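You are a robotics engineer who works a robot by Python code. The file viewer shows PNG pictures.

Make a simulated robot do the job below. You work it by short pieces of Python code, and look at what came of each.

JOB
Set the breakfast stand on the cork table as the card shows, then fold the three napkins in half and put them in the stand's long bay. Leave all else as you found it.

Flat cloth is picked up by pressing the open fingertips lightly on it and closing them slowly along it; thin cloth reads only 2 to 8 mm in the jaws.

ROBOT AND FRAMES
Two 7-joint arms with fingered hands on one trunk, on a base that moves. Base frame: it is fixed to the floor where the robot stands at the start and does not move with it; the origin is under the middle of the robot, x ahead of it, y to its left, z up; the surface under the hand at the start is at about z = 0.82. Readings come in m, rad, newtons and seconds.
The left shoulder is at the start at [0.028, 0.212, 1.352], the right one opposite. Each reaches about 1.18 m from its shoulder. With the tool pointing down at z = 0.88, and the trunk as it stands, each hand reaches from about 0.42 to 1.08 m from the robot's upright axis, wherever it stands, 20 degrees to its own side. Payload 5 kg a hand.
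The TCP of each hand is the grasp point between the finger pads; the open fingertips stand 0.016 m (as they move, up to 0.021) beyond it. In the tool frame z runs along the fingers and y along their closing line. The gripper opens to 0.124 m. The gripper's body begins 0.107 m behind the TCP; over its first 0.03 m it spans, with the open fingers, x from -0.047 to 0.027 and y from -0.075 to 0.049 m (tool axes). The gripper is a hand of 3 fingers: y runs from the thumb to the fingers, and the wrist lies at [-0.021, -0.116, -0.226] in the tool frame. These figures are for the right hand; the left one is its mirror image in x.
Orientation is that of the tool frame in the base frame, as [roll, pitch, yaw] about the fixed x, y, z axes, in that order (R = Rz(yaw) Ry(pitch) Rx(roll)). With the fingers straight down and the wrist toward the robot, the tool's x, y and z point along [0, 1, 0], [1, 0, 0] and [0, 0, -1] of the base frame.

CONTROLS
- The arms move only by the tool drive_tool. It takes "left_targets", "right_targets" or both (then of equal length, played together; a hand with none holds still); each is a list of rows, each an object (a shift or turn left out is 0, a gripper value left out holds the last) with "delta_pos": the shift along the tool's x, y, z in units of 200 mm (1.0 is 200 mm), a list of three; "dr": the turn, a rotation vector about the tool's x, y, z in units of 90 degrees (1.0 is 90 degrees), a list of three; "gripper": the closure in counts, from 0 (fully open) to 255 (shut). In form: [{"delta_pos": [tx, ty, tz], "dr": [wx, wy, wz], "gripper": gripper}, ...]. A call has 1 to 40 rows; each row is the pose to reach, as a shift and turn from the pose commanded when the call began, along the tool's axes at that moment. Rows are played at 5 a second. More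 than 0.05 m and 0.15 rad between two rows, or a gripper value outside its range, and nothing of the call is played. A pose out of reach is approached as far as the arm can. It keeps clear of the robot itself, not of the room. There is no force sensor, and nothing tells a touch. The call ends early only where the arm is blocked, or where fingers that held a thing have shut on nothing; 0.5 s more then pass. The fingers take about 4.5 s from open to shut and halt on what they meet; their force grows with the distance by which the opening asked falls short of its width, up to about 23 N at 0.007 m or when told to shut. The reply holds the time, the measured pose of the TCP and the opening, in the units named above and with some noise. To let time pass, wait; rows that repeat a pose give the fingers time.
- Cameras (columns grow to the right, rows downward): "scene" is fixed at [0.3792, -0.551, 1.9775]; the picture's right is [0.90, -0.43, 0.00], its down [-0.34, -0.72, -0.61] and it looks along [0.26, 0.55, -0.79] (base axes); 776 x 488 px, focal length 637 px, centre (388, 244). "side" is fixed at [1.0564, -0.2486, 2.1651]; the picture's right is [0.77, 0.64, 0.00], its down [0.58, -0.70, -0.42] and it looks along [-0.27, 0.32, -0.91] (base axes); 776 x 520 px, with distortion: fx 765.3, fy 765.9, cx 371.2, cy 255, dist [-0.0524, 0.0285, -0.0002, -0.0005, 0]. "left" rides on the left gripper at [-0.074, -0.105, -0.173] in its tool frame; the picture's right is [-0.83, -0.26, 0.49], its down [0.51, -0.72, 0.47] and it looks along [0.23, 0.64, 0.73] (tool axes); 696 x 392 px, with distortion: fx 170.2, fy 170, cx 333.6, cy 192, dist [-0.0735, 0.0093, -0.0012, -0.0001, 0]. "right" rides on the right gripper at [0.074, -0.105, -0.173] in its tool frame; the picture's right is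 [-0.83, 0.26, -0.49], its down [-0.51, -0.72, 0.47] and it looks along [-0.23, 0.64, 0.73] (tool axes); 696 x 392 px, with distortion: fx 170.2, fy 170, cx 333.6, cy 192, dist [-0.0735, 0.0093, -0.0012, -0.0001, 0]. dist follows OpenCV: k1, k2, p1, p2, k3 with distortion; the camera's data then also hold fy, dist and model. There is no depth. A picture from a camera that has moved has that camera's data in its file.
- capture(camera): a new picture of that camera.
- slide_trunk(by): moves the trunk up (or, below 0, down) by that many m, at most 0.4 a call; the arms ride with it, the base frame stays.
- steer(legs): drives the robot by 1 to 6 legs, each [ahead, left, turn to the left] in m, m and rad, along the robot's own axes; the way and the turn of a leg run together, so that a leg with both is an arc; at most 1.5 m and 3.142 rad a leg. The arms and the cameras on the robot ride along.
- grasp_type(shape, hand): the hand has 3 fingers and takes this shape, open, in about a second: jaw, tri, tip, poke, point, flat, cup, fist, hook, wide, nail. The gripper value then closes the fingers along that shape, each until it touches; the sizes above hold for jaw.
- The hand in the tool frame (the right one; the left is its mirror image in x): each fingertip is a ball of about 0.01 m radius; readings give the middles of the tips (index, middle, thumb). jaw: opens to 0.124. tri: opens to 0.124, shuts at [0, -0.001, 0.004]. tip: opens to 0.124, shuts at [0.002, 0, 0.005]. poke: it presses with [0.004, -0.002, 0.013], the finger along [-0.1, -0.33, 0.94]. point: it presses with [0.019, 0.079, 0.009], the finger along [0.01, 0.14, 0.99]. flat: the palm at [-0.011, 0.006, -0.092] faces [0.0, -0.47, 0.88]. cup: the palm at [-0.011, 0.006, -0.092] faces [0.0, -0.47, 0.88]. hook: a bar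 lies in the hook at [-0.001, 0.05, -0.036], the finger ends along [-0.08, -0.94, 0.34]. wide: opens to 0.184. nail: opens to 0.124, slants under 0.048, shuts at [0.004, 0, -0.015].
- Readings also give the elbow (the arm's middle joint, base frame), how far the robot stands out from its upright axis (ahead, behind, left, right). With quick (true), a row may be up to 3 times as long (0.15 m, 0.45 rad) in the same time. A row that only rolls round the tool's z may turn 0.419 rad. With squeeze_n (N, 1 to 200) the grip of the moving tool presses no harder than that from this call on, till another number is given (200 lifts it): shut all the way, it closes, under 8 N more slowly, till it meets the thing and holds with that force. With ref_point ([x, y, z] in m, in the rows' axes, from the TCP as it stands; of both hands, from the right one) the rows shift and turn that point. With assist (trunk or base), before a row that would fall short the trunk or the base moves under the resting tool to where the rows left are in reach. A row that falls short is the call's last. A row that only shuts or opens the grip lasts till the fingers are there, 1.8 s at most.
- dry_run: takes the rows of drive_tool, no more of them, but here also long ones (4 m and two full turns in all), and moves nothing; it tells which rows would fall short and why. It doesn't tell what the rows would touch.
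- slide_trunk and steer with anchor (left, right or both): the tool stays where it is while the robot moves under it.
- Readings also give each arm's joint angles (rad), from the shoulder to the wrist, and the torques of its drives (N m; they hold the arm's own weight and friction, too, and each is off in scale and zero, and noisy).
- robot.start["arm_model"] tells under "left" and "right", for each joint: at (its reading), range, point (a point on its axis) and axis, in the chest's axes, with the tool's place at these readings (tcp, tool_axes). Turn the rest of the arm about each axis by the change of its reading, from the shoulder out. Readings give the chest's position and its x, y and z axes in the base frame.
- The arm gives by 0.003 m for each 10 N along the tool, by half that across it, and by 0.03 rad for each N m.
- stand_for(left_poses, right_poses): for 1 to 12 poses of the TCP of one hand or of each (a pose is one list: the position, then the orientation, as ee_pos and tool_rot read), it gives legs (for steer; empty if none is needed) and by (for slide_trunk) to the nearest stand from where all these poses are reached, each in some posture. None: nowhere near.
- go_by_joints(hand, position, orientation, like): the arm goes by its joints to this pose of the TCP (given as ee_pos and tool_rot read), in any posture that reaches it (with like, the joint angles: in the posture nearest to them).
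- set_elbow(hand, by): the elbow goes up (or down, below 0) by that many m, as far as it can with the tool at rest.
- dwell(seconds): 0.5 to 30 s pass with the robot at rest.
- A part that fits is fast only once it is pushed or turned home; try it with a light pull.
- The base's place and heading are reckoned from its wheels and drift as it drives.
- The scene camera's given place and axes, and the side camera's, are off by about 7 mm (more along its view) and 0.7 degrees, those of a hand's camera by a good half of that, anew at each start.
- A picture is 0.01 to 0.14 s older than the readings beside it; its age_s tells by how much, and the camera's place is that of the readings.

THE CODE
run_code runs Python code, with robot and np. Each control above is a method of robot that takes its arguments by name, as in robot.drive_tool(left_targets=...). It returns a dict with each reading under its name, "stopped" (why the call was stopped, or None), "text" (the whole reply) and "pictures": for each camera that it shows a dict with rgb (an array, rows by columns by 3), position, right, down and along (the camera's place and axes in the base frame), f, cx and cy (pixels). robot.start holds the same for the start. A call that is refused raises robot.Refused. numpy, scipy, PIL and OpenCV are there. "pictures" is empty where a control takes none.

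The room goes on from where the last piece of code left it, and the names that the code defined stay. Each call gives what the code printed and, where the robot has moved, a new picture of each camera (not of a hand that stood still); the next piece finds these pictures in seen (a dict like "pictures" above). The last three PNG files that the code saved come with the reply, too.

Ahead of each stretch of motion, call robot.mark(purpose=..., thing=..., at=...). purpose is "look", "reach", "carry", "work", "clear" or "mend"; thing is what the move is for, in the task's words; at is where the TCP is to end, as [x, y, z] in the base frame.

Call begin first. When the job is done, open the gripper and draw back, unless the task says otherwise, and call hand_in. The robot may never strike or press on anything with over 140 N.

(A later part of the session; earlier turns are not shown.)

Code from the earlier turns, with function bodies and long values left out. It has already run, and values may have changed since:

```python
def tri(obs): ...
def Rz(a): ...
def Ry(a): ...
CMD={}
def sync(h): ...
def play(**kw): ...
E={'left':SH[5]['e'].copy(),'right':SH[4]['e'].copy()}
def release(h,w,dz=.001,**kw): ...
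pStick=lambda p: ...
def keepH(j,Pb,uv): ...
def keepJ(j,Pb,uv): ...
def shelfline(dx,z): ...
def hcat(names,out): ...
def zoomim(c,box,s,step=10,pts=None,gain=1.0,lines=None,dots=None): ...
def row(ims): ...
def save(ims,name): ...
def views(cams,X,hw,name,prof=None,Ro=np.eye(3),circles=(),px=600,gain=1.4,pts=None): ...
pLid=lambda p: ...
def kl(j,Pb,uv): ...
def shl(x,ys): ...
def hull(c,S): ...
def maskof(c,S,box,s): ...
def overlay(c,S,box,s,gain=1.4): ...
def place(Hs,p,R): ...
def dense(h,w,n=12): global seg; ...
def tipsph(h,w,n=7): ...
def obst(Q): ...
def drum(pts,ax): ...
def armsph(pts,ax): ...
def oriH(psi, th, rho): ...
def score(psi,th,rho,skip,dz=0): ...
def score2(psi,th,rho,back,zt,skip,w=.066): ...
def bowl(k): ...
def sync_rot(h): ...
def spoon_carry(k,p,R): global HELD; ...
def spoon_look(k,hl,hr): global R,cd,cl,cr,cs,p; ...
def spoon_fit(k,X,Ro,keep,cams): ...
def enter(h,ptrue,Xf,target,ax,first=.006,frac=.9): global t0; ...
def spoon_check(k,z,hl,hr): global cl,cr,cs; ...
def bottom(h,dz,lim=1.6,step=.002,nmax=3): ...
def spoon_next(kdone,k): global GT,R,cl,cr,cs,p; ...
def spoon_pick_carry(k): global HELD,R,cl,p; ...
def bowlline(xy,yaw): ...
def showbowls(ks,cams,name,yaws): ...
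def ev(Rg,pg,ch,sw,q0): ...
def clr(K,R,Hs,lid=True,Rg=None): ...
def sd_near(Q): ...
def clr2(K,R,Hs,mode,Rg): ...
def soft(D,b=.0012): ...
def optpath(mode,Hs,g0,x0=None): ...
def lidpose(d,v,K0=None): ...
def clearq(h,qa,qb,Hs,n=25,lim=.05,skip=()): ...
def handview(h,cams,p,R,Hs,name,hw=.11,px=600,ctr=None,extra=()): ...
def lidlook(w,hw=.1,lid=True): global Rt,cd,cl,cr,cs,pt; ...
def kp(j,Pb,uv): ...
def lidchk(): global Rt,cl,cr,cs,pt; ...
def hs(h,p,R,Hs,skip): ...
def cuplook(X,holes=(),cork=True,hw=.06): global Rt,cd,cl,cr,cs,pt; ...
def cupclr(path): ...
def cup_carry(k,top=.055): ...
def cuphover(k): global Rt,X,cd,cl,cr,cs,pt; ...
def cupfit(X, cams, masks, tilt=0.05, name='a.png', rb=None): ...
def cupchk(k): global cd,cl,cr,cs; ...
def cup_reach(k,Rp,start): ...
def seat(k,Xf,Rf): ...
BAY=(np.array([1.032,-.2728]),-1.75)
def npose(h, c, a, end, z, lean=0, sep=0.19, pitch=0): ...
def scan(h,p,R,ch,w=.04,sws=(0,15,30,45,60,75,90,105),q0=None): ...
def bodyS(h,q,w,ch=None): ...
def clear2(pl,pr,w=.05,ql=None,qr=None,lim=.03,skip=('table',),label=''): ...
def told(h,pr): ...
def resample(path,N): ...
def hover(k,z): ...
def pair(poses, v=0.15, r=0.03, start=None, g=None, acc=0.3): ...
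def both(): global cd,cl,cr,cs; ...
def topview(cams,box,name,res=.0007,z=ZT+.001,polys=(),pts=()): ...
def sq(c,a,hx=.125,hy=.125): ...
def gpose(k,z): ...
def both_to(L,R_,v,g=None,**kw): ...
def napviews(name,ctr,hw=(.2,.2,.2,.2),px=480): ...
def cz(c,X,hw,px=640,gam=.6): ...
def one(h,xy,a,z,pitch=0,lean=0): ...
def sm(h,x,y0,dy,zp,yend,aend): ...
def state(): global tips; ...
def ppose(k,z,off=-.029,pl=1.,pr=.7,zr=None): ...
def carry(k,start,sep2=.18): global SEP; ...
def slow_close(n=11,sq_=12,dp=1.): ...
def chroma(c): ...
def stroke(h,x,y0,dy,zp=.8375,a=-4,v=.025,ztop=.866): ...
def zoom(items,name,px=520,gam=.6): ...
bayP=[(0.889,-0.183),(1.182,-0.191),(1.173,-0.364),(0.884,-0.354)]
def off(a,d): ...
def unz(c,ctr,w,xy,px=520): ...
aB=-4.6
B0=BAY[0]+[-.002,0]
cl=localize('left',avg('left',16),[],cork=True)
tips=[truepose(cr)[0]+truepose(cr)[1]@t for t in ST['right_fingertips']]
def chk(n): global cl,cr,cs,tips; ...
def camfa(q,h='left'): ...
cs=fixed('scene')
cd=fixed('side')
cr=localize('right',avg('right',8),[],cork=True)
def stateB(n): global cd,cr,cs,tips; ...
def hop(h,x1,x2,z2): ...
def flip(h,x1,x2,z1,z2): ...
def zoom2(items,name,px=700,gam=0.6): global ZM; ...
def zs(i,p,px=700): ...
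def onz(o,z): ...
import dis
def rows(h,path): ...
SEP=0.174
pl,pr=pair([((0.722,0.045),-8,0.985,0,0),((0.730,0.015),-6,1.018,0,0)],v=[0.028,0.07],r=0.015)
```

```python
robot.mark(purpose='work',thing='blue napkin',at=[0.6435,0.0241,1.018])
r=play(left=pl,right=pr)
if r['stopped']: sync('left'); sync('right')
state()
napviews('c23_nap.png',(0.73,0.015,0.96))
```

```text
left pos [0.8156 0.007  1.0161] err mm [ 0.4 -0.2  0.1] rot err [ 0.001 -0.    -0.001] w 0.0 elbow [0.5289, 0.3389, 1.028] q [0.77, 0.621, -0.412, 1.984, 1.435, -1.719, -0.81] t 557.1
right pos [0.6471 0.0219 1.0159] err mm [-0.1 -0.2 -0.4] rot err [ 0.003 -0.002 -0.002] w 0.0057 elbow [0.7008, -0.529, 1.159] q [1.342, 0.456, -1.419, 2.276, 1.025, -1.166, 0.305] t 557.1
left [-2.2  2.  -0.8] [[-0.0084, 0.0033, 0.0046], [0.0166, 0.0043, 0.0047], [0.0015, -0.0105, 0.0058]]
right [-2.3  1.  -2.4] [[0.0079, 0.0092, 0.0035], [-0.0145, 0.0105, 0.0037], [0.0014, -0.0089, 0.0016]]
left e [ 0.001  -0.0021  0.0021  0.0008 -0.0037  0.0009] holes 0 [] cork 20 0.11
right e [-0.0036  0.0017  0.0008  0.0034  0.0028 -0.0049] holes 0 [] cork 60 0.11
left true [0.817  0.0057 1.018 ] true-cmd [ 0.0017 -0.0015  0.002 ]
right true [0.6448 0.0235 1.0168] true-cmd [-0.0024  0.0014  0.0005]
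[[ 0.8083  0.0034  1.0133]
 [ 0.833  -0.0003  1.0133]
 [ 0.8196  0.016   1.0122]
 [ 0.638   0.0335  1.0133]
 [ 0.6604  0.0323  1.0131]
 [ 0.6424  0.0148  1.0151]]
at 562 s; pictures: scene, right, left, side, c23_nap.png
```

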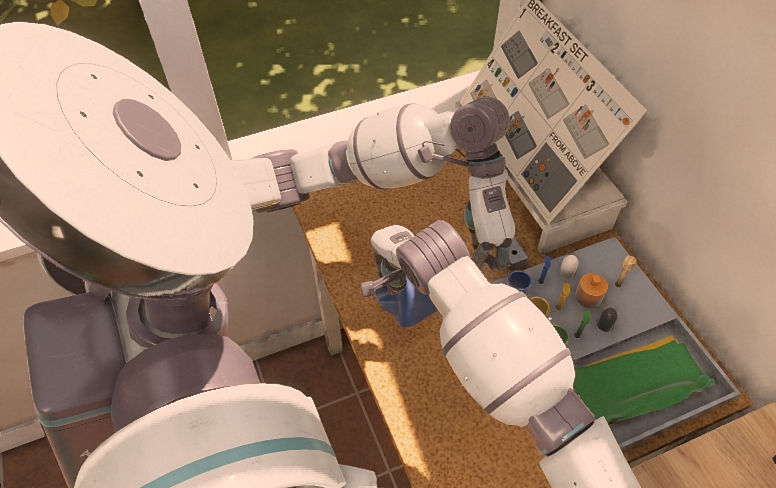

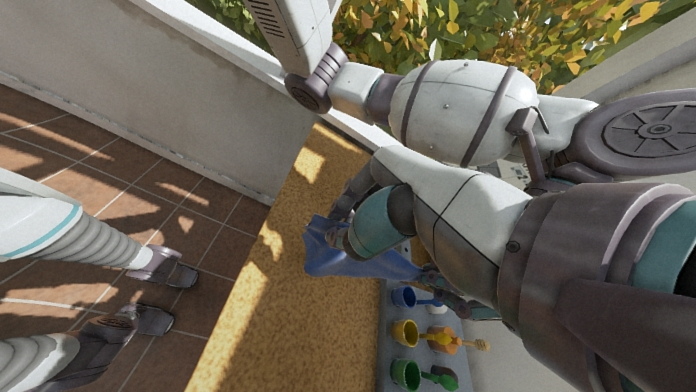

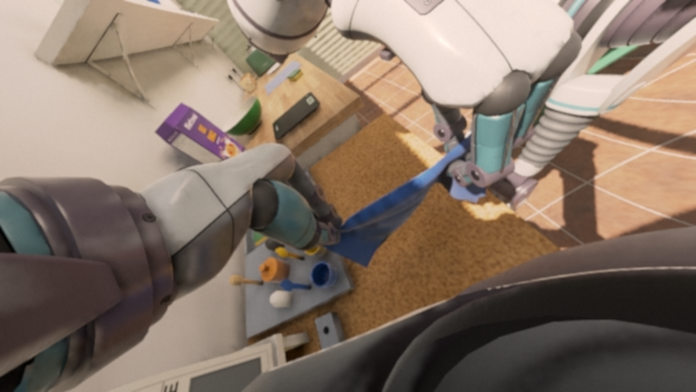

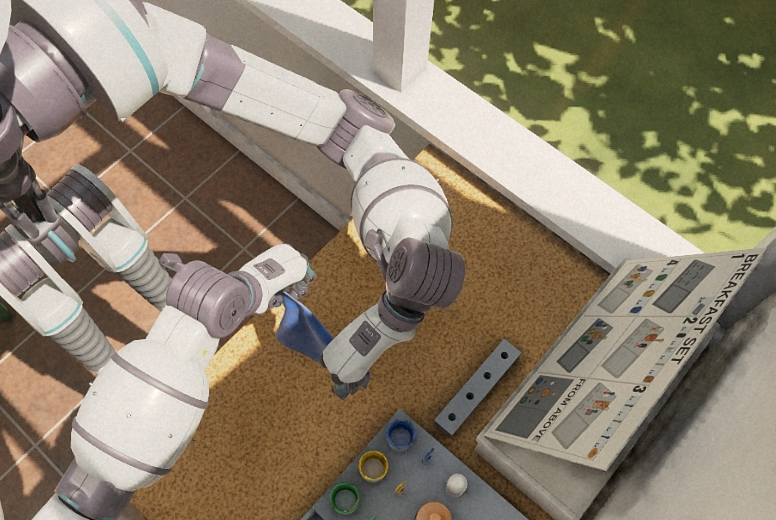

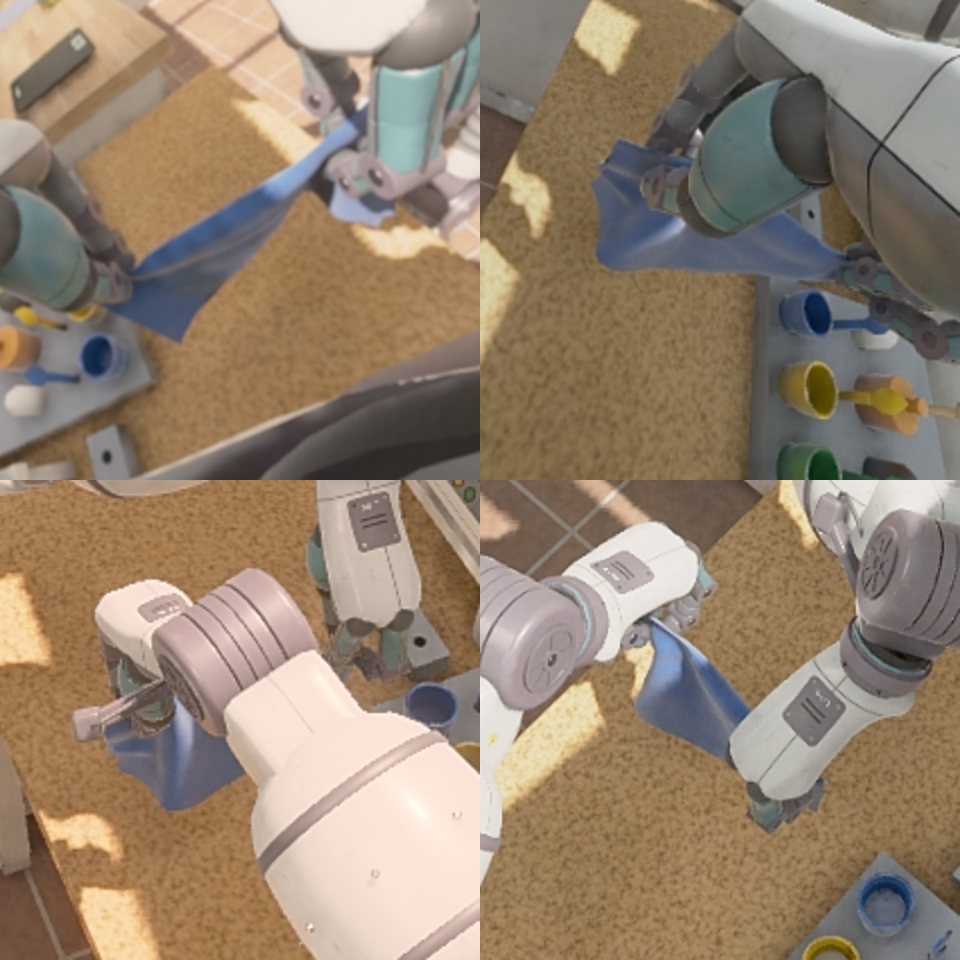

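```python
zoom2([(cr,(0.65,0.02,0.95),0.10),(cl,(0.73,0.02,0.96),0.14)],'c23_zoom.png')
ZA=ZM
zoom2([(cs,(0.66,0.02,0.95),0.10),(cd,(0.72,0.02,0.95),0.14)],'c23_zoom2.png')
ZB=ZM
```

```text
at 562 s; pictures: c23_zoom.png, c23_zoom2.png
```

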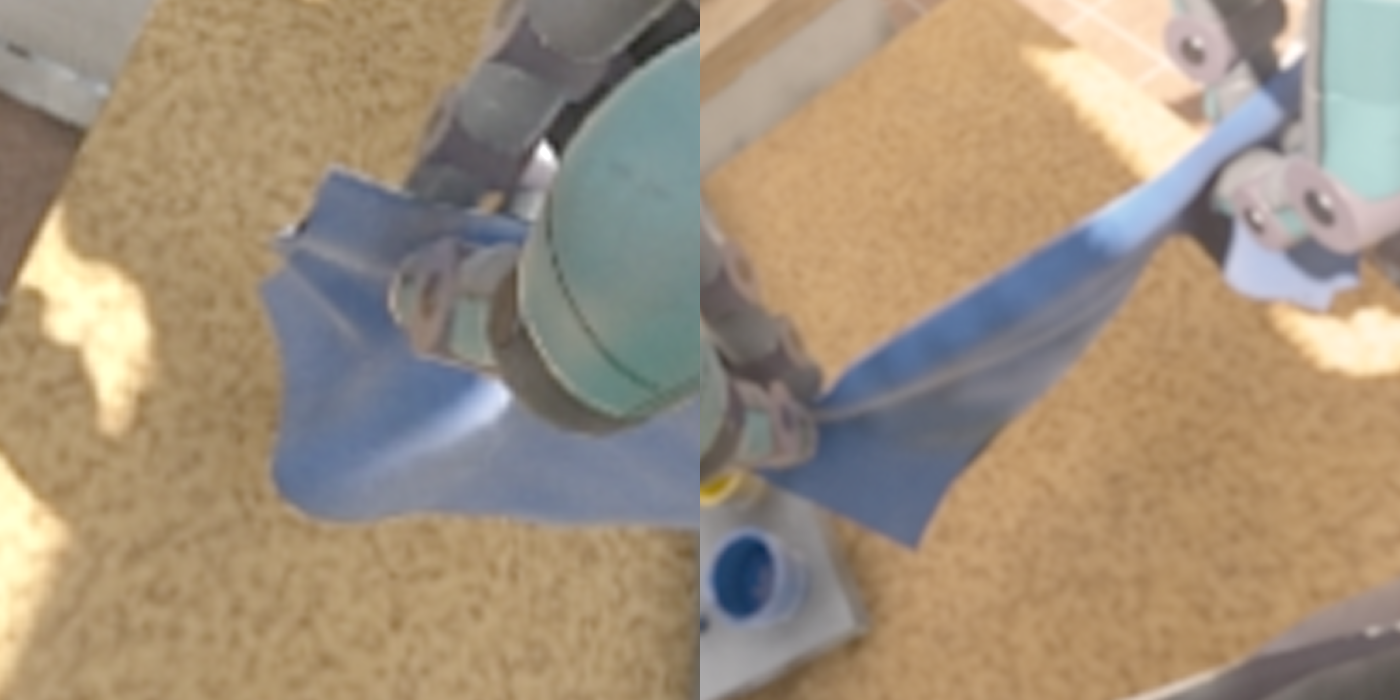

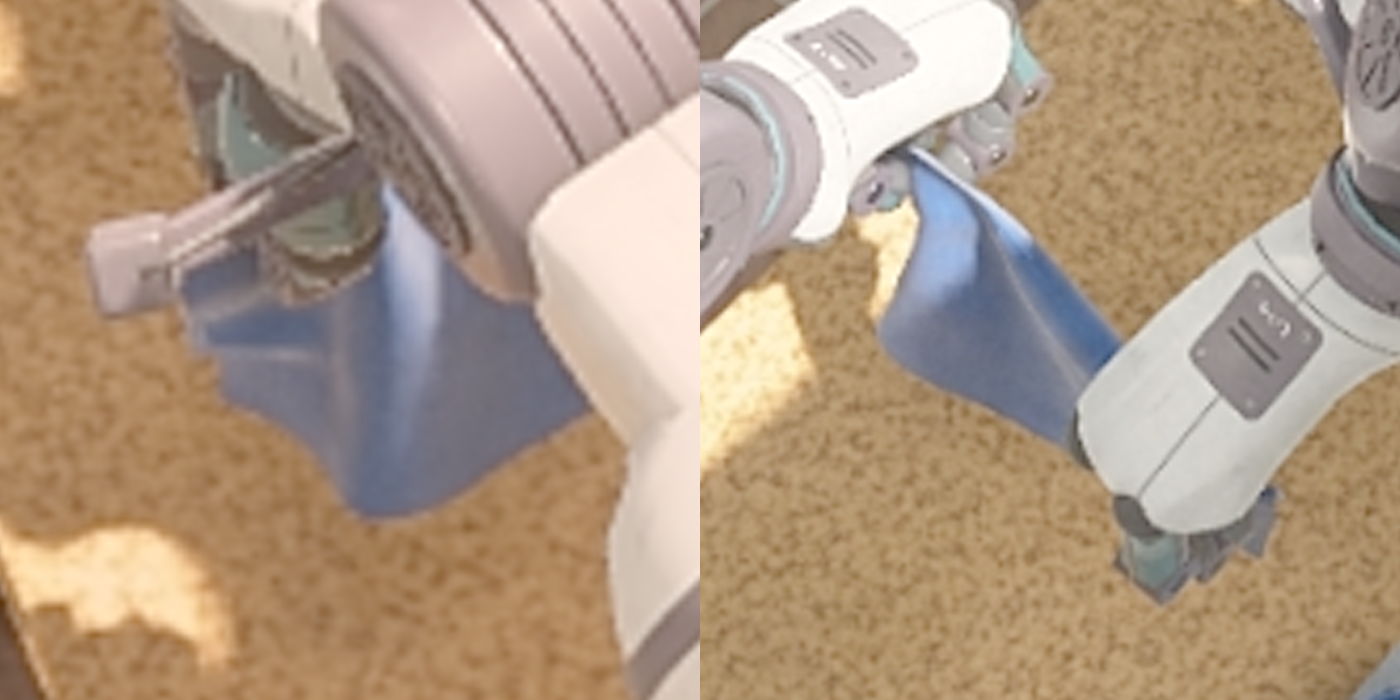

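```python
def zz(Z,i,p,px=700):
    c,M=Z[i]; return c,M@np.array([p[0]-i*px,p[1],1.])
print('near R corner',tri([zz(ZA,0,(262,288)),zz(ZB,0,(222,398))]))
print('crest corner',tri([zz(ZA,0,(333,170)),zz(ZB,0,(178,275))]))
print('kink',tri([zz(ZA,0,(275,243)),zz(ZB,0,(195,350))]))
print('bulge',tri([zz(ZA,0,(310,517)),zz(ZB,0,(375,517)),zz(ZB,1,(882,335))]))
B0=BAY[0]+np.array([-0.004,0]); 
SEP=0.177
aB=-3.5
poses=[((0.748,-0.08),-5,1.025,0,0),((0.79,-0.235),aB,1.025,5,0),(B0+[-0.02,0.045],aB,1.014,10,0),(B0+[0,0.070],aB,0.995,10,0)]
pl,pr=pair(poses,v=[0.10,0.12,0.12,0.06],r=0.035)
print(len(pl))
clear2(pl,pr,w=0,lim=0.04)
for a,b in list(zip(pl,pr))[::3]: print(np.round(a[0]+E['left'][:3],3),np.round(b[0]+E['right'][:3],3),round(np.linalg.norm(a[0]+E['left'][:3]-b[0]-E['right'][:3]),4))
```

```text
near R corner (array([0.6324, 0.0465, 0.9044]), array([-0.55  , -0.0714,  0.4839, -0.3672]))
crest corner (array([0.6164, 0.0401, 0.9969]), array([-1.2135,  1.2234,  0.0215, -2.3719]))
kink (array([0.6264, 0.0518, 0.9274]), array([-0.528 , -0.0348,  0.4567, -0.3949]))
bulge (array([ 0.656 , -0.0167,  0.9229]), array([-1.8116, -1.8729,  2.3978, -1.753 , -1.423 ,  1.412 ]))
25
 rows 25 | l sw 34..42 end 34 lim 0.29(j6) | r sw 70..82 end 78 lim 0.15(j4) []
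[ 0.818 -0.001  1.018] [0.645 0.017 1.018] 0.1742
[ 0.83  -0.056  1.023] [ 0.654 -0.04   1.023] 0.176
[ 0.845 -0.118  1.025] [ 0.668 -0.103  1.025] 0.177
[ 0.863 -0.186  1.025] [ 0.687 -0.174  1.025] 0.177
[ 0.903 -0.239  1.024] [ 0.726 -0.228  1.024] 0.177
[ 0.973 -0.237  1.02 ] [ 0.797 -0.226  1.02 ] 0.177
[ 1.044 -0.235  1.017] [ 0.867 -0.224  1.017] 0.177
[ 1.098 -0.227  1.009] [ 0.922 -0.216  1.009] 0.177
[ 1.116 -0.208  0.995] [ 0.94  -0.197  0.995] 0.177
at 562 s; pictures: none, as the robot has not moved
```

```python
aB=-5.3
poses=[((0.748,-0.08),-5.5,1.025,0,0),((0.79,-0.237),aB,1.025,5,0),(B0+[-0.02,0.040],aB,1.016,10,0),(B0+[0,0.062],aB,0.995,10,0)]
pl,pr=pair(poses,v=[0.10,0.12,0.12,0.06],r=0.035)
clear2(pl,pr,w=0,lim=0.04)
robot.mark(purpose='carry',thing='blue napkin',at=[float(v) for v in pr[-1][0]])
r=play(left=pl,right=pr)
if r['stopped']: sync('left'); sync('right')
state()
napviews('c24_nap.png',(1.03,-0.22,0.90))
```

```text
rows 25 | l sw 34..42 end 34 lim 0.29(j6) | r sw 70..82 end 78 lim 0.15(j4) []
left pos [ 1.115  -0.218   0.9941] err mm [ 0.2 -0.3  1.1] rot err [-0.003 -0.003 -0.002] w 0.0 elbow [0.7229, 0.1028, 1.1329] q [1.269, 0.113, -0.719, 1.021, 1.196, -1.396, -1.162] t 567.5
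right pos [ 0.9431 -0.2057  0.9934] err mm [-0.5 -1.1  0.1] rot err [-0.004  0.     0.002] w 0.0057 elbow [0.6521, -0.6459, 1.2169] q [1.408, 0.735, -1.3, 1.676, 1.667, -1.073, -0.675] t 567.5
left [-1.5  2.5 -9. ] [[-0.0084, 0.0033, 0.0046], [0.0166, 0.0043, 0.0047], [0.0015, -0.0105, 0.0058]]
right [  0.9   9.6 -17.7] [[0.0079, 0.0092, 0.0035], [-0.0145, 0.0105, 0.0037], [0.0014, -0.0089, 0.0016]]
left e [-0.0004 -0.0032  0.0028 -0.0013 -0.003  -0.0053] holes 0 [] cork 8 0.39
right e [-0.0052  0.0037  0.0008  0.0024  0.0031 -0.007 ] holes 0 [] cork 81 0.12
left true [ 1.1148 -0.2203  0.9963] true-cmd [-0.     -0.0027  0.0033]
right true [ 0.9394 -0.2017  0.9939] true-cmd [-0.0041  0.0029  0.0006]
[[ 1.1071 -0.2229  0.9902]
 [ 1.1315 -0.2263  0.9947]
 [ 1.1184 -0.2101  0.9908]
 [ 0.9325 -0.1918  0.9904]
 [ 0.9549 -0.1927  0.9902]
 [ 0.9372 -0.2105  0.9923]]
at 569 s; pictures: scene, right, left, side, c24_nap.png
```

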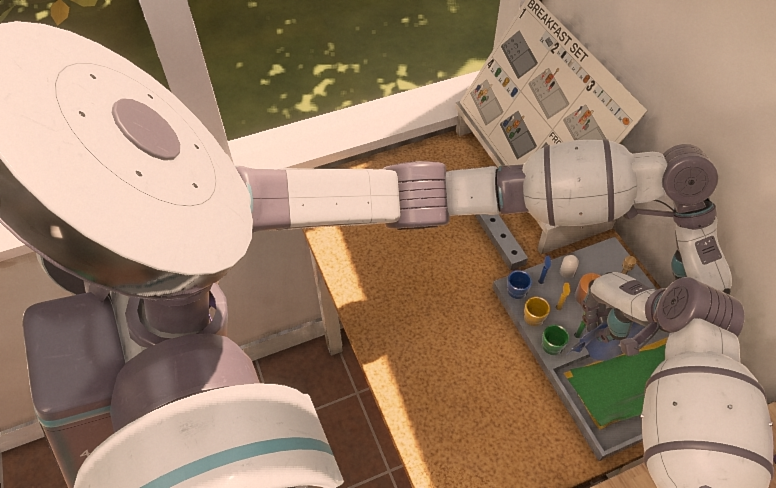

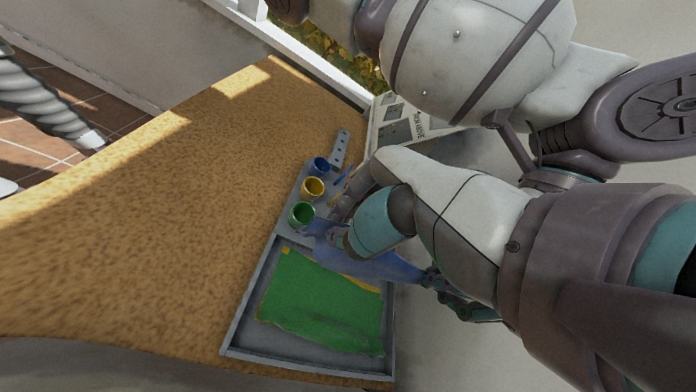

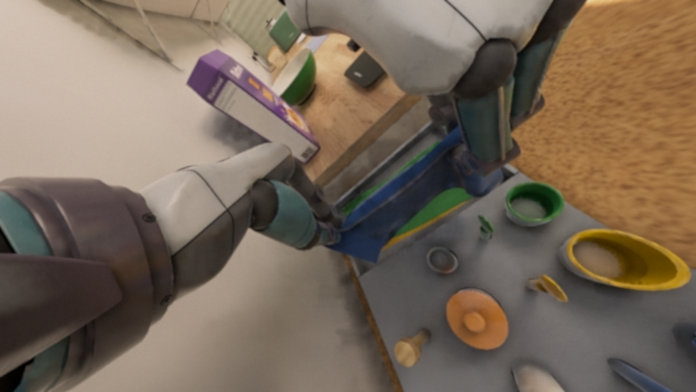

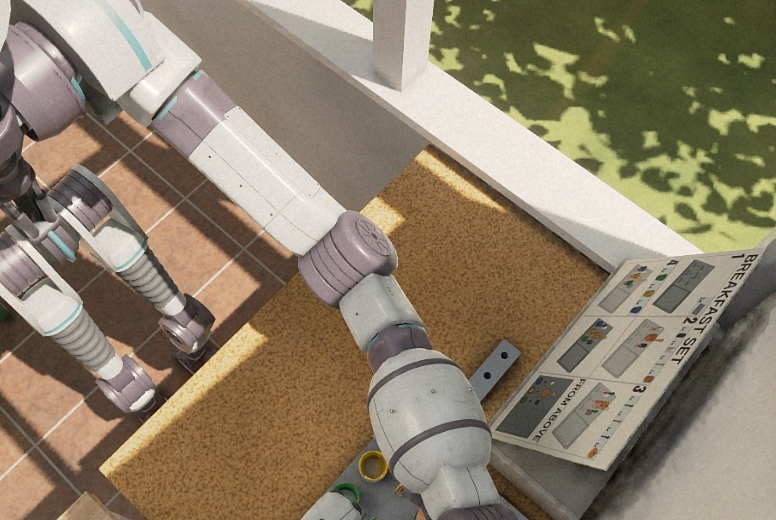

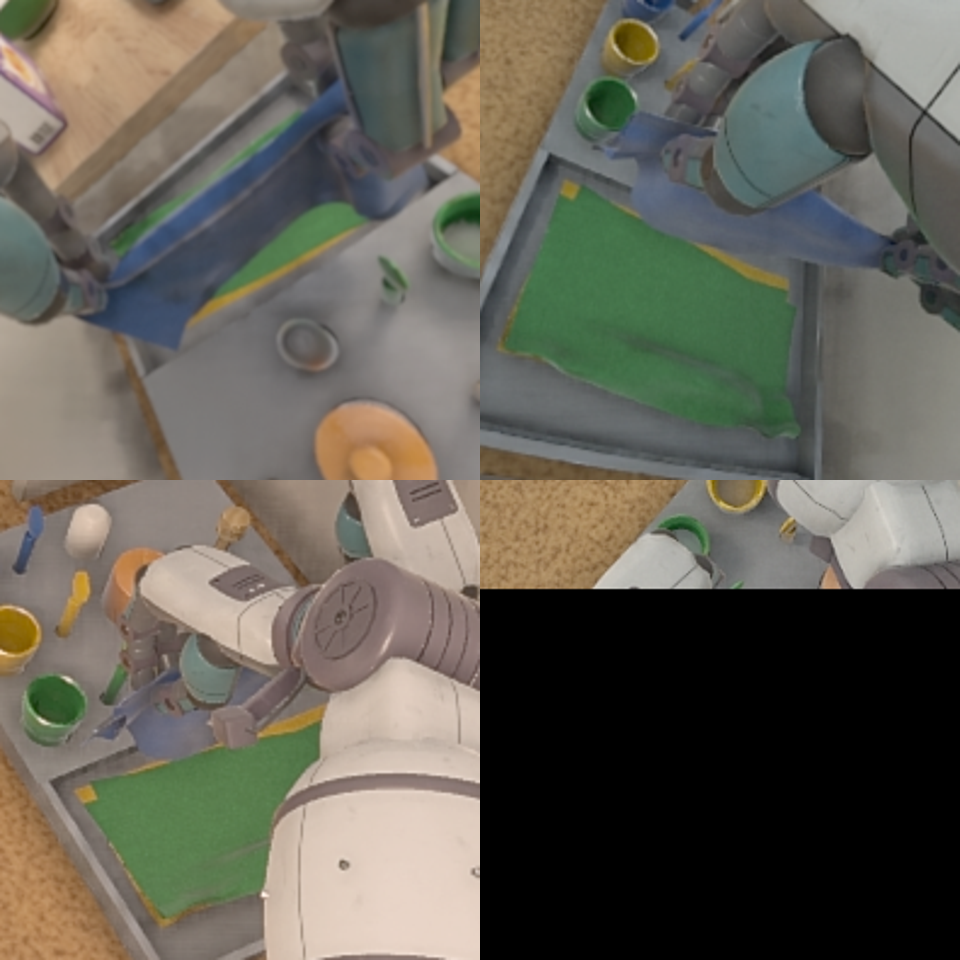

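```python
zoom2([(cr,(0.96,-0.20,0.92),0.10),(cl,(1.02,-0.21,0.92),0.15)],'c24_zoom.png'); ZA=ZM
zoom2([(cs,(0.95,-0.20,0.92),0.09),(cl,(0.94,-0.19,0.90),0.07)],'c24_zoom2.png'); ZB=ZM
```

```text
at 569 s; pictures: c24_zoom.png, c24_zoom2.png
```

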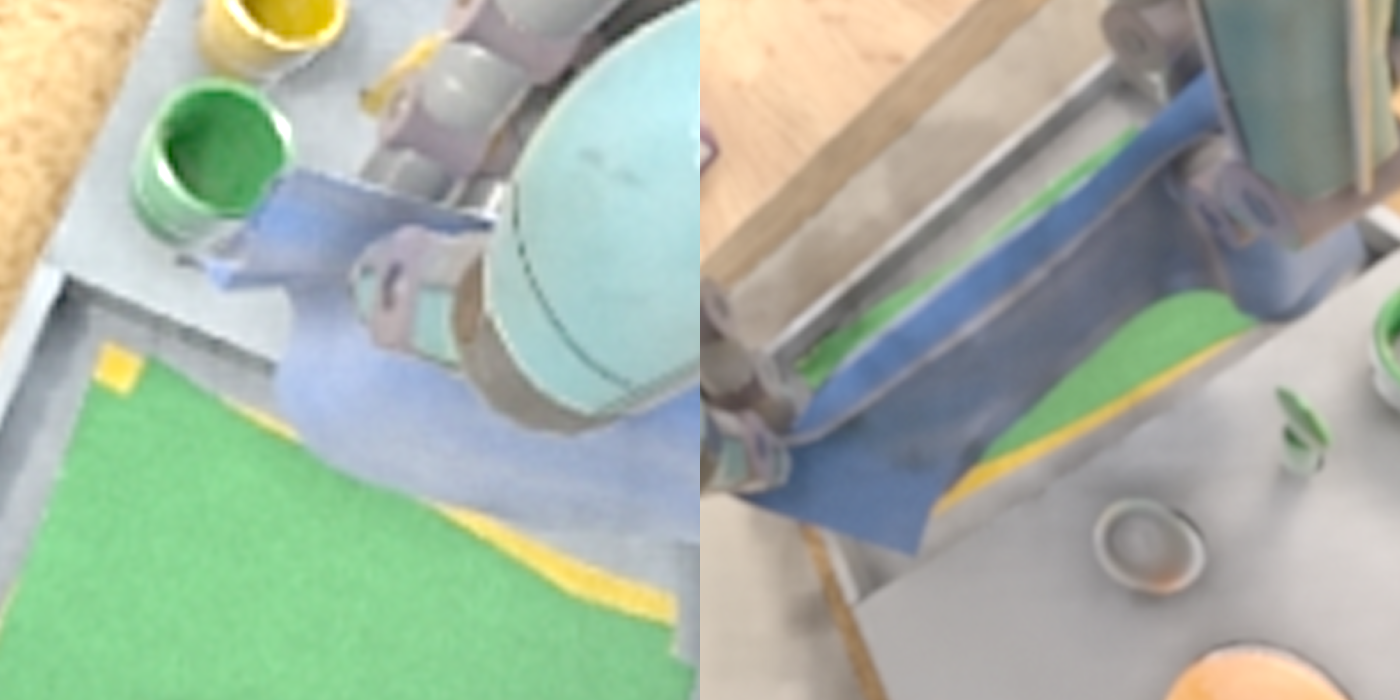

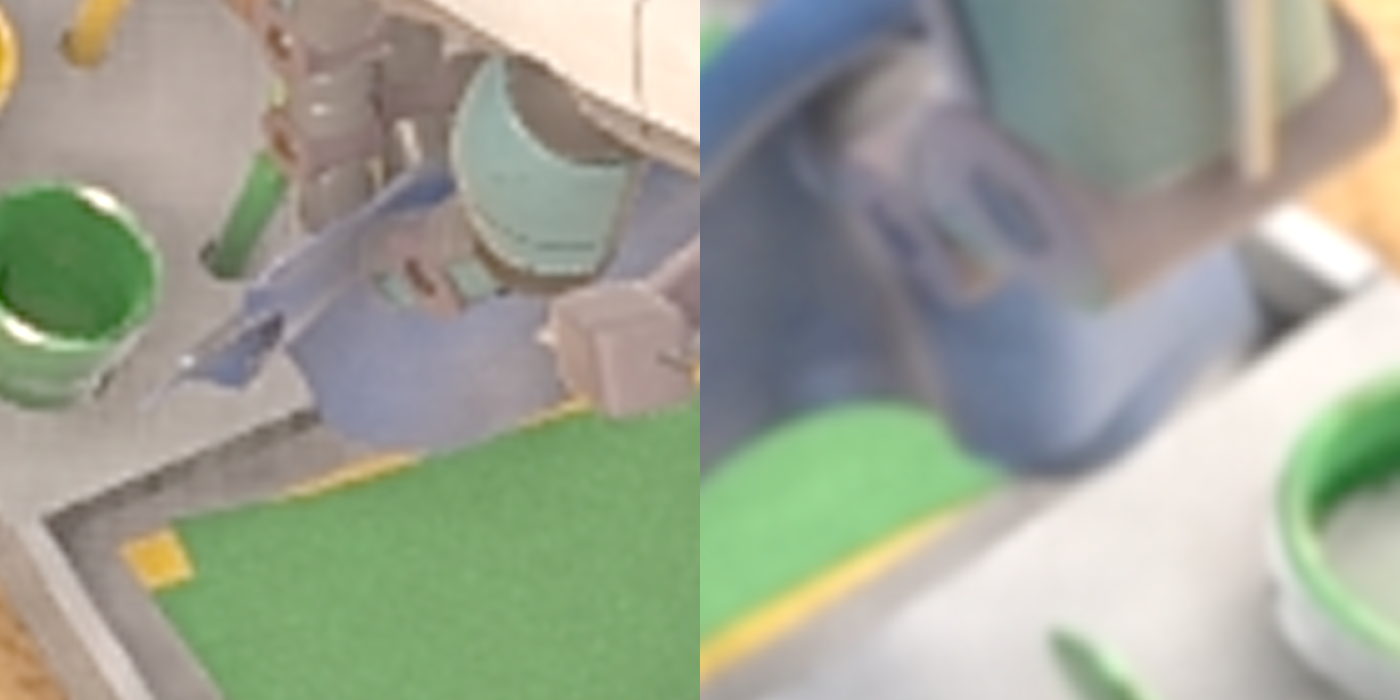

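```python
def leanR(pr,th0,th1,a):
    n=len(pr); out=[]
    for i,(p,R,g) in enumerate(pr):
        th=th0+(th1-th0)*(i+1)/n
        out.append((p,Rz(a)@Ry(th)@Rz(-a)@R,g))
    return out
SEP=0.180
pl,pr=pair([(B0+[0,0.058],aB,0.970,10,0)],v=0.025,r=0.002)
pr=leanR(pr,0,14,aB)
print(len(pl),pr[-1][1][:,2])
clear2(pl,pr,w=0,lim=0.05)
# preview of the lay
st={'left':pl[-1][:2],'right':pr[-1][:2]}
sv=dict(CMD); CMD['left']=pl[-1][:2]; CMD['right']=(pr[-1][0],Rz(aB)@Ry(-14)@Rz(-aB)@pr[-1][1])
lay=[(B0+[0,0.049],aB,0.953,10,1),(B0+[0,0.002],aB,0.912,10,5),(B0+[0,-0.047],aB,0.867,10,10)]
ql,qr=pair(lay,v=0.055,r=0.01)
CMD.update(sv)
qr=leanR(qr,14,8,aB)
clear2(pl+ql,pr+qr,w=0,lim=0.05)
```

```text
6 [-0.2409  0.0223 -0.9703]
 rows 6 | l sw 38..38 end 38 lim 0.50(j2) | r sw 77..77 end 77 lim 0.79(j6) [('rhand:spG', 0.043, 5)]
 rows 21 | l sw 30..38 end 30 lim 0.31(j2) | r sw 77..83 end 83 lim 0.79(j6) [('lhand:counter', 0.019, 20), ('rhand:spG', 0.036, 8)]
at 569 s; pictures: none, as the robot has not moved
```

```python
robot.mark(purpose='carry',thing='blue napkin',at=[float(v) for v in pr[-1][0]])
r=play(left=pl,right=pr)
if r['stopped']: sync('left'); sync('right')
state()
zoom2([(cr,(0.96,-0.21,0.89),0.10),(cl,(1.02,-0.215,0.89),0.15)],'c25_zoom.png'); ZA=ZM
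zoom2([(cs,(0.95,-0.21,0.89),0.09),(cl,(0.94,-0.20,0.87),0.07)],'c25_zoom2.png'); ZB=ZM
```

```text
left pos [ 1.1166 -0.2217  0.9686] err mm [0.3 0.1 0.6] rot err [-0.003 -0.003 -0.002] w 0.0 elbow [0.7199, 0.0969, 1.1258] q [1.251, 0.101, -0.724, 0.988, 1.187, -1.368, -1.19] t 570.4
right pos [ 0.9422 -0.2085  0.9681] err mm [ 0.1 -0.  -0.2] rot err [ 0.001 -0.001  0.002] w 0.0057 elbow [0.668, -0.617, 1.198] q [1.377, 0.66, -1.281, 1.482, 1.848, -1.218, -0.737] t 570.4
left [-1.2  2.8 -8.9] [[-0.0084, 0.0033, 0.0046], [0.0166, 0.0043, 0.0047], [0.0015, -0.0105, 0.0058]]
right [ -0.3  10.  -18.5] [[0.0079, 0.0092, 0.0035], [-0.0145, 0.0105, 0.0037], [0.0014, -0.0089, 0.0016]]
left e [-0.0003 -0.0022  0.0027  0.0007 -0.0033 -0.0008] holes 0 [] cork 3 0.47
right e [-0.0044  0.0035  0.0014 -0.0001  0.0026 -0.008 ] holes 0 [] cork 76 0.12
left true [ 1.1167 -0.2232  0.9709] true-cmd [ 0.0004 -0.0013  0.0029]
right true [ 0.9384 -0.2051  0.9693] true-cmd [-0.0037  0.0034  0.001 ]
[[ 1.109  -0.2257  0.9648]
 [ 1.1334 -0.229   0.9693]
 [ 1.1202 -0.2129  0.9655]
 [ 0.9308 -0.1951  0.9678]
 [ 0.9525 -0.1959  0.9622]
 [ 0.9357 -0.2138  0.9681]]
at 571 s; pictures: scene, right, left, side, c25_zoom.png, c25_zoom2.png
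```

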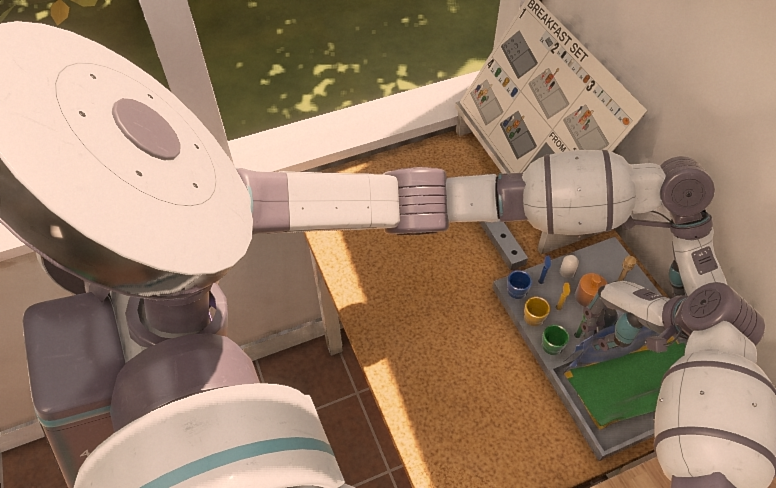

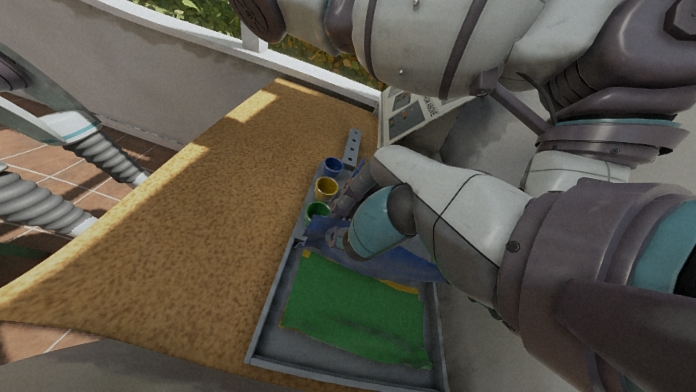

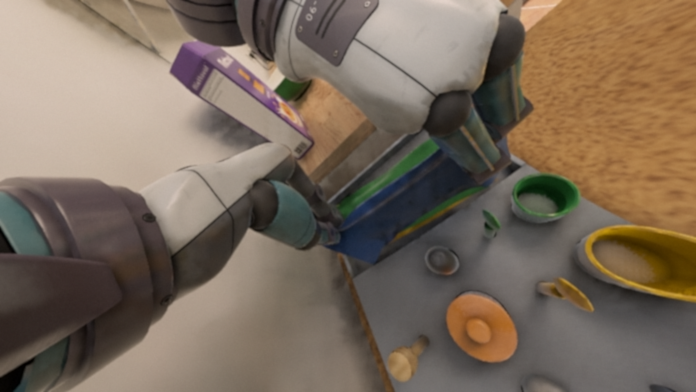

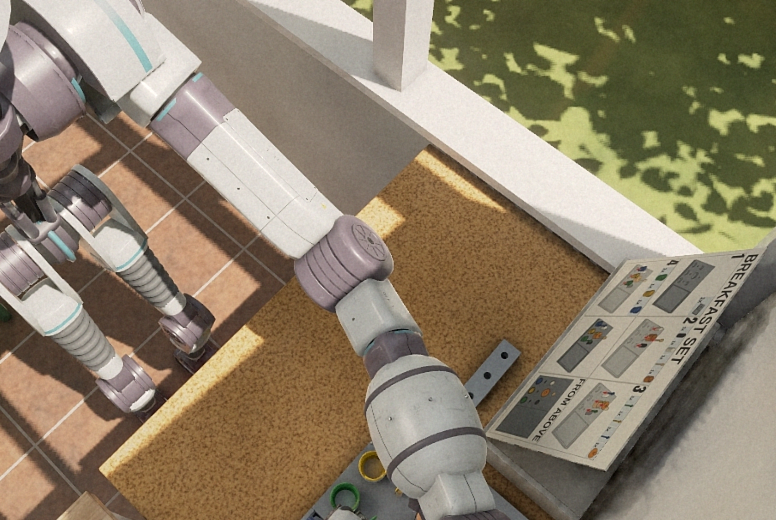

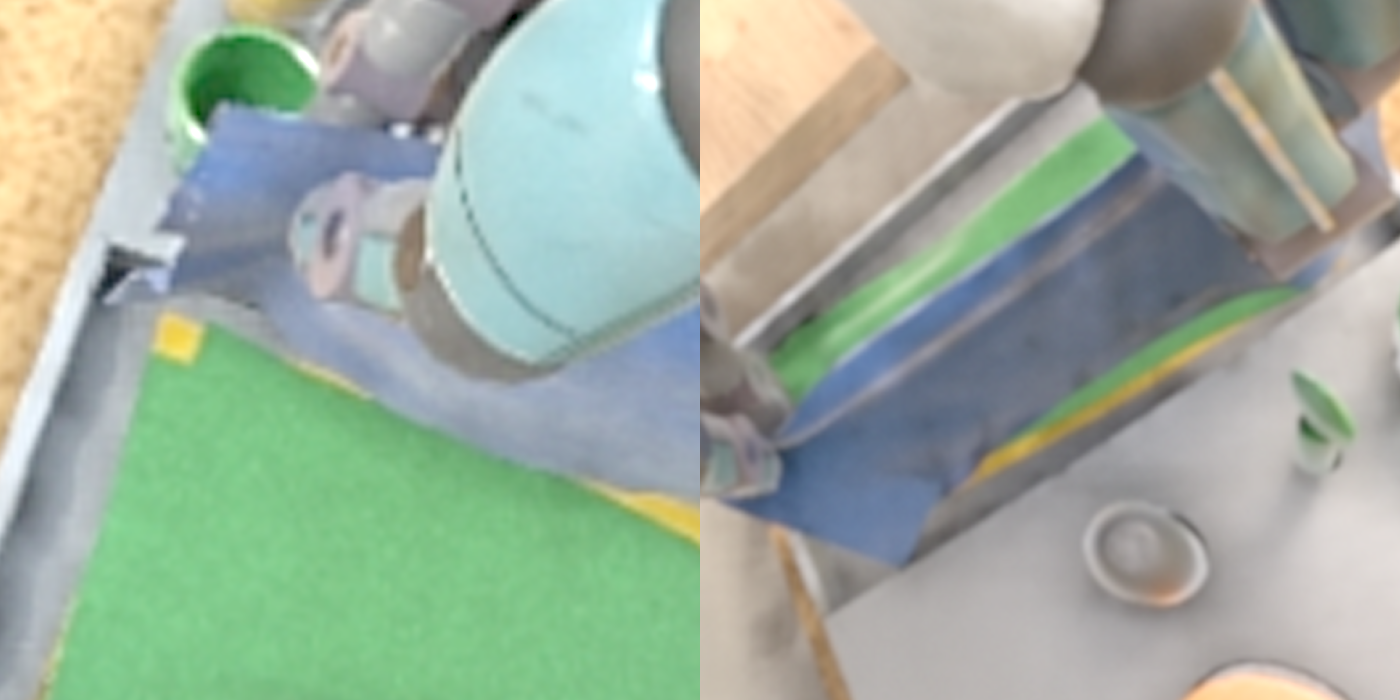

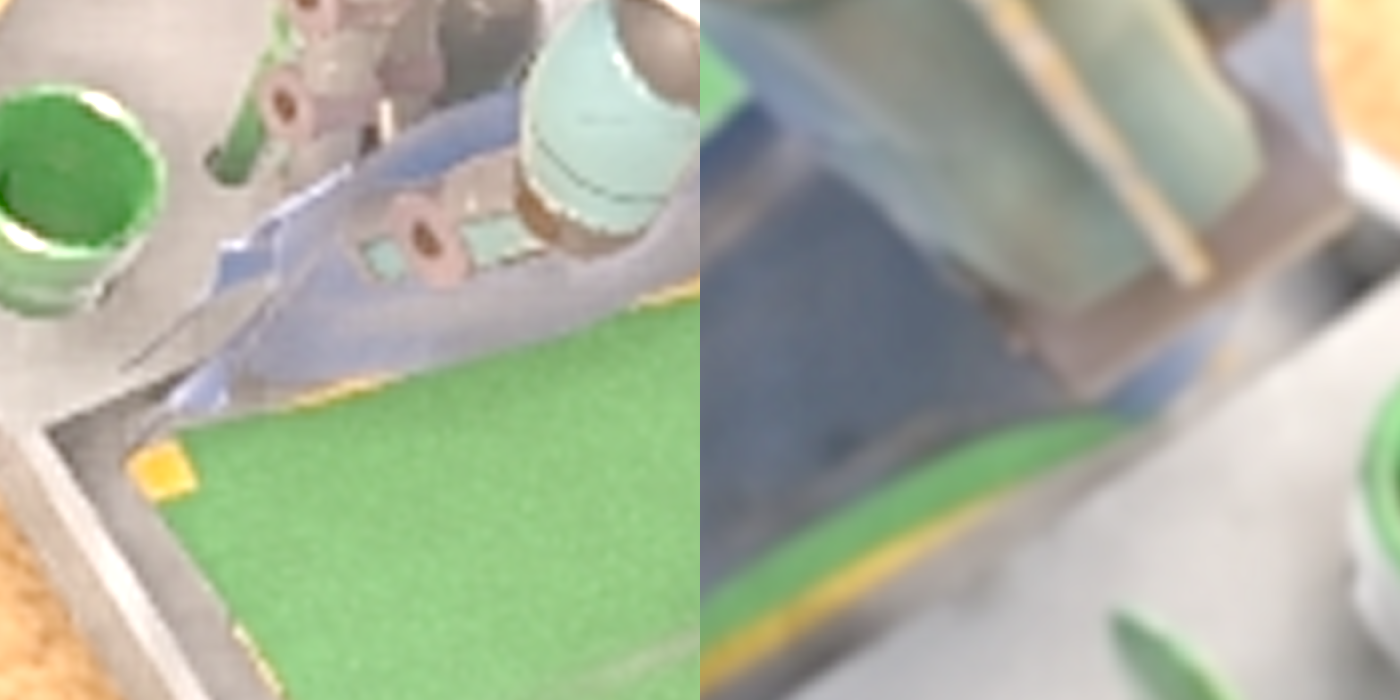

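```python
sv=dict(CMD); CMD['right']=(CMD['right'][0],Rz(aB)@Ry(-14)@Rz(-aB)@CMD['right'][1])
lay=[(B0+[0.006,0.048],aB,0.953,10,1),(B0+[0.006,0.002],aB,0.912,10,5),(B0+[0.005,-0.047],aB,0.867,10,10)]
ql,qr=pair(lay,v=0.05,r=0.01)
CMD.update(sv)
qr=leanR(qr,14,10,aB)
clear2(ql,qr,w=0,lim=0.04)
robot.mark(purpose='carry',thing='blue napkin',at=[float(v) for v in qr[-1][0]])
r=play(left=ql,right=qr)
if r['stopped']: sync('left'); sync('right')
state()
zoom2([(cr,(1.0,-0.27,0.84),0.17),(cl,(1.03,-0.26,0.84),0.17)],'c26_zoom.png'); ZA=ZM
topview([cr,cl,cs],(0.86,1.21,-0.39,-0.15),'c26_top.png',res=0.0006,z=0.840,polys=[bayP],pts=[t[:2] for t in tips])
```

```text
rows 16 | l sw 30..37 end 30 lim 0.30(j2) | r sw 76..82 end 82 lim 0.79(j6) [('lhand:counter', 0.019, 15), ('rhand:spG', 0.036, 2)]
left pos [ 1.1211 -0.3274  0.8656] err mm [-0.2 -0.6  0.6] rot err [-0.003  0.002  0.001] w 0.0 elbow [0.722, 0.015, 1.135] q [1.278, -0.065, -0.866, 0.588, 1.473, -1.079, -1.45] t 574.5
right pos [ 0.9472 -0.3143  0.8654] err mm [ 0.1 -0.8  0.1] rot err [ 0.001 -0.003 -0.004] w 0.0057 elbow [0.6429, -0.6401, 1.1851] q [1.326, 0.721, -1.361, 1.407, 1.719, -1.213, -0.883] t 574.5
left [-0.6  6.4 -5.2] [[-0.0084, 0.0033, 0.0046], [0.0166, 0.0043, 0.0047], [0.0015, -0.0105, 0.0058]]
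right [  0.8   8.6 -20. ] [[0.0079, 0.0092, 0.0035], [-0.0145, 0.0105, 0.0037], [0.0014, -0.0089, 0.0016]]
right e [-0.0047  0.0043  0.0019  0.001   0.0024 -0.0078] holes 0 [] cork 68 0.11
left true [ 1.1226 -0.328   0.8674] true-cmd [ 0.0012 -0.0012  0.0024]
right true [ 0.9431 -0.3102  0.8672] true-cmd [-0.004   0.0032  0.0019]
[[ 1.1147 -0.3316  0.862 ]
 [ 1.1392 -0.3341  0.8664]
 [ 1.1259 -0.3189  0.8602]
 [ 0.9353 -0.3009  0.8636]
 [ 0.9573 -0.302   0.8593]
 [ 0.9407 -0.3191  0.8674]]
at 575 s; pictures: scene, right, left, side, c26_zoom.png, c26_top.png
```

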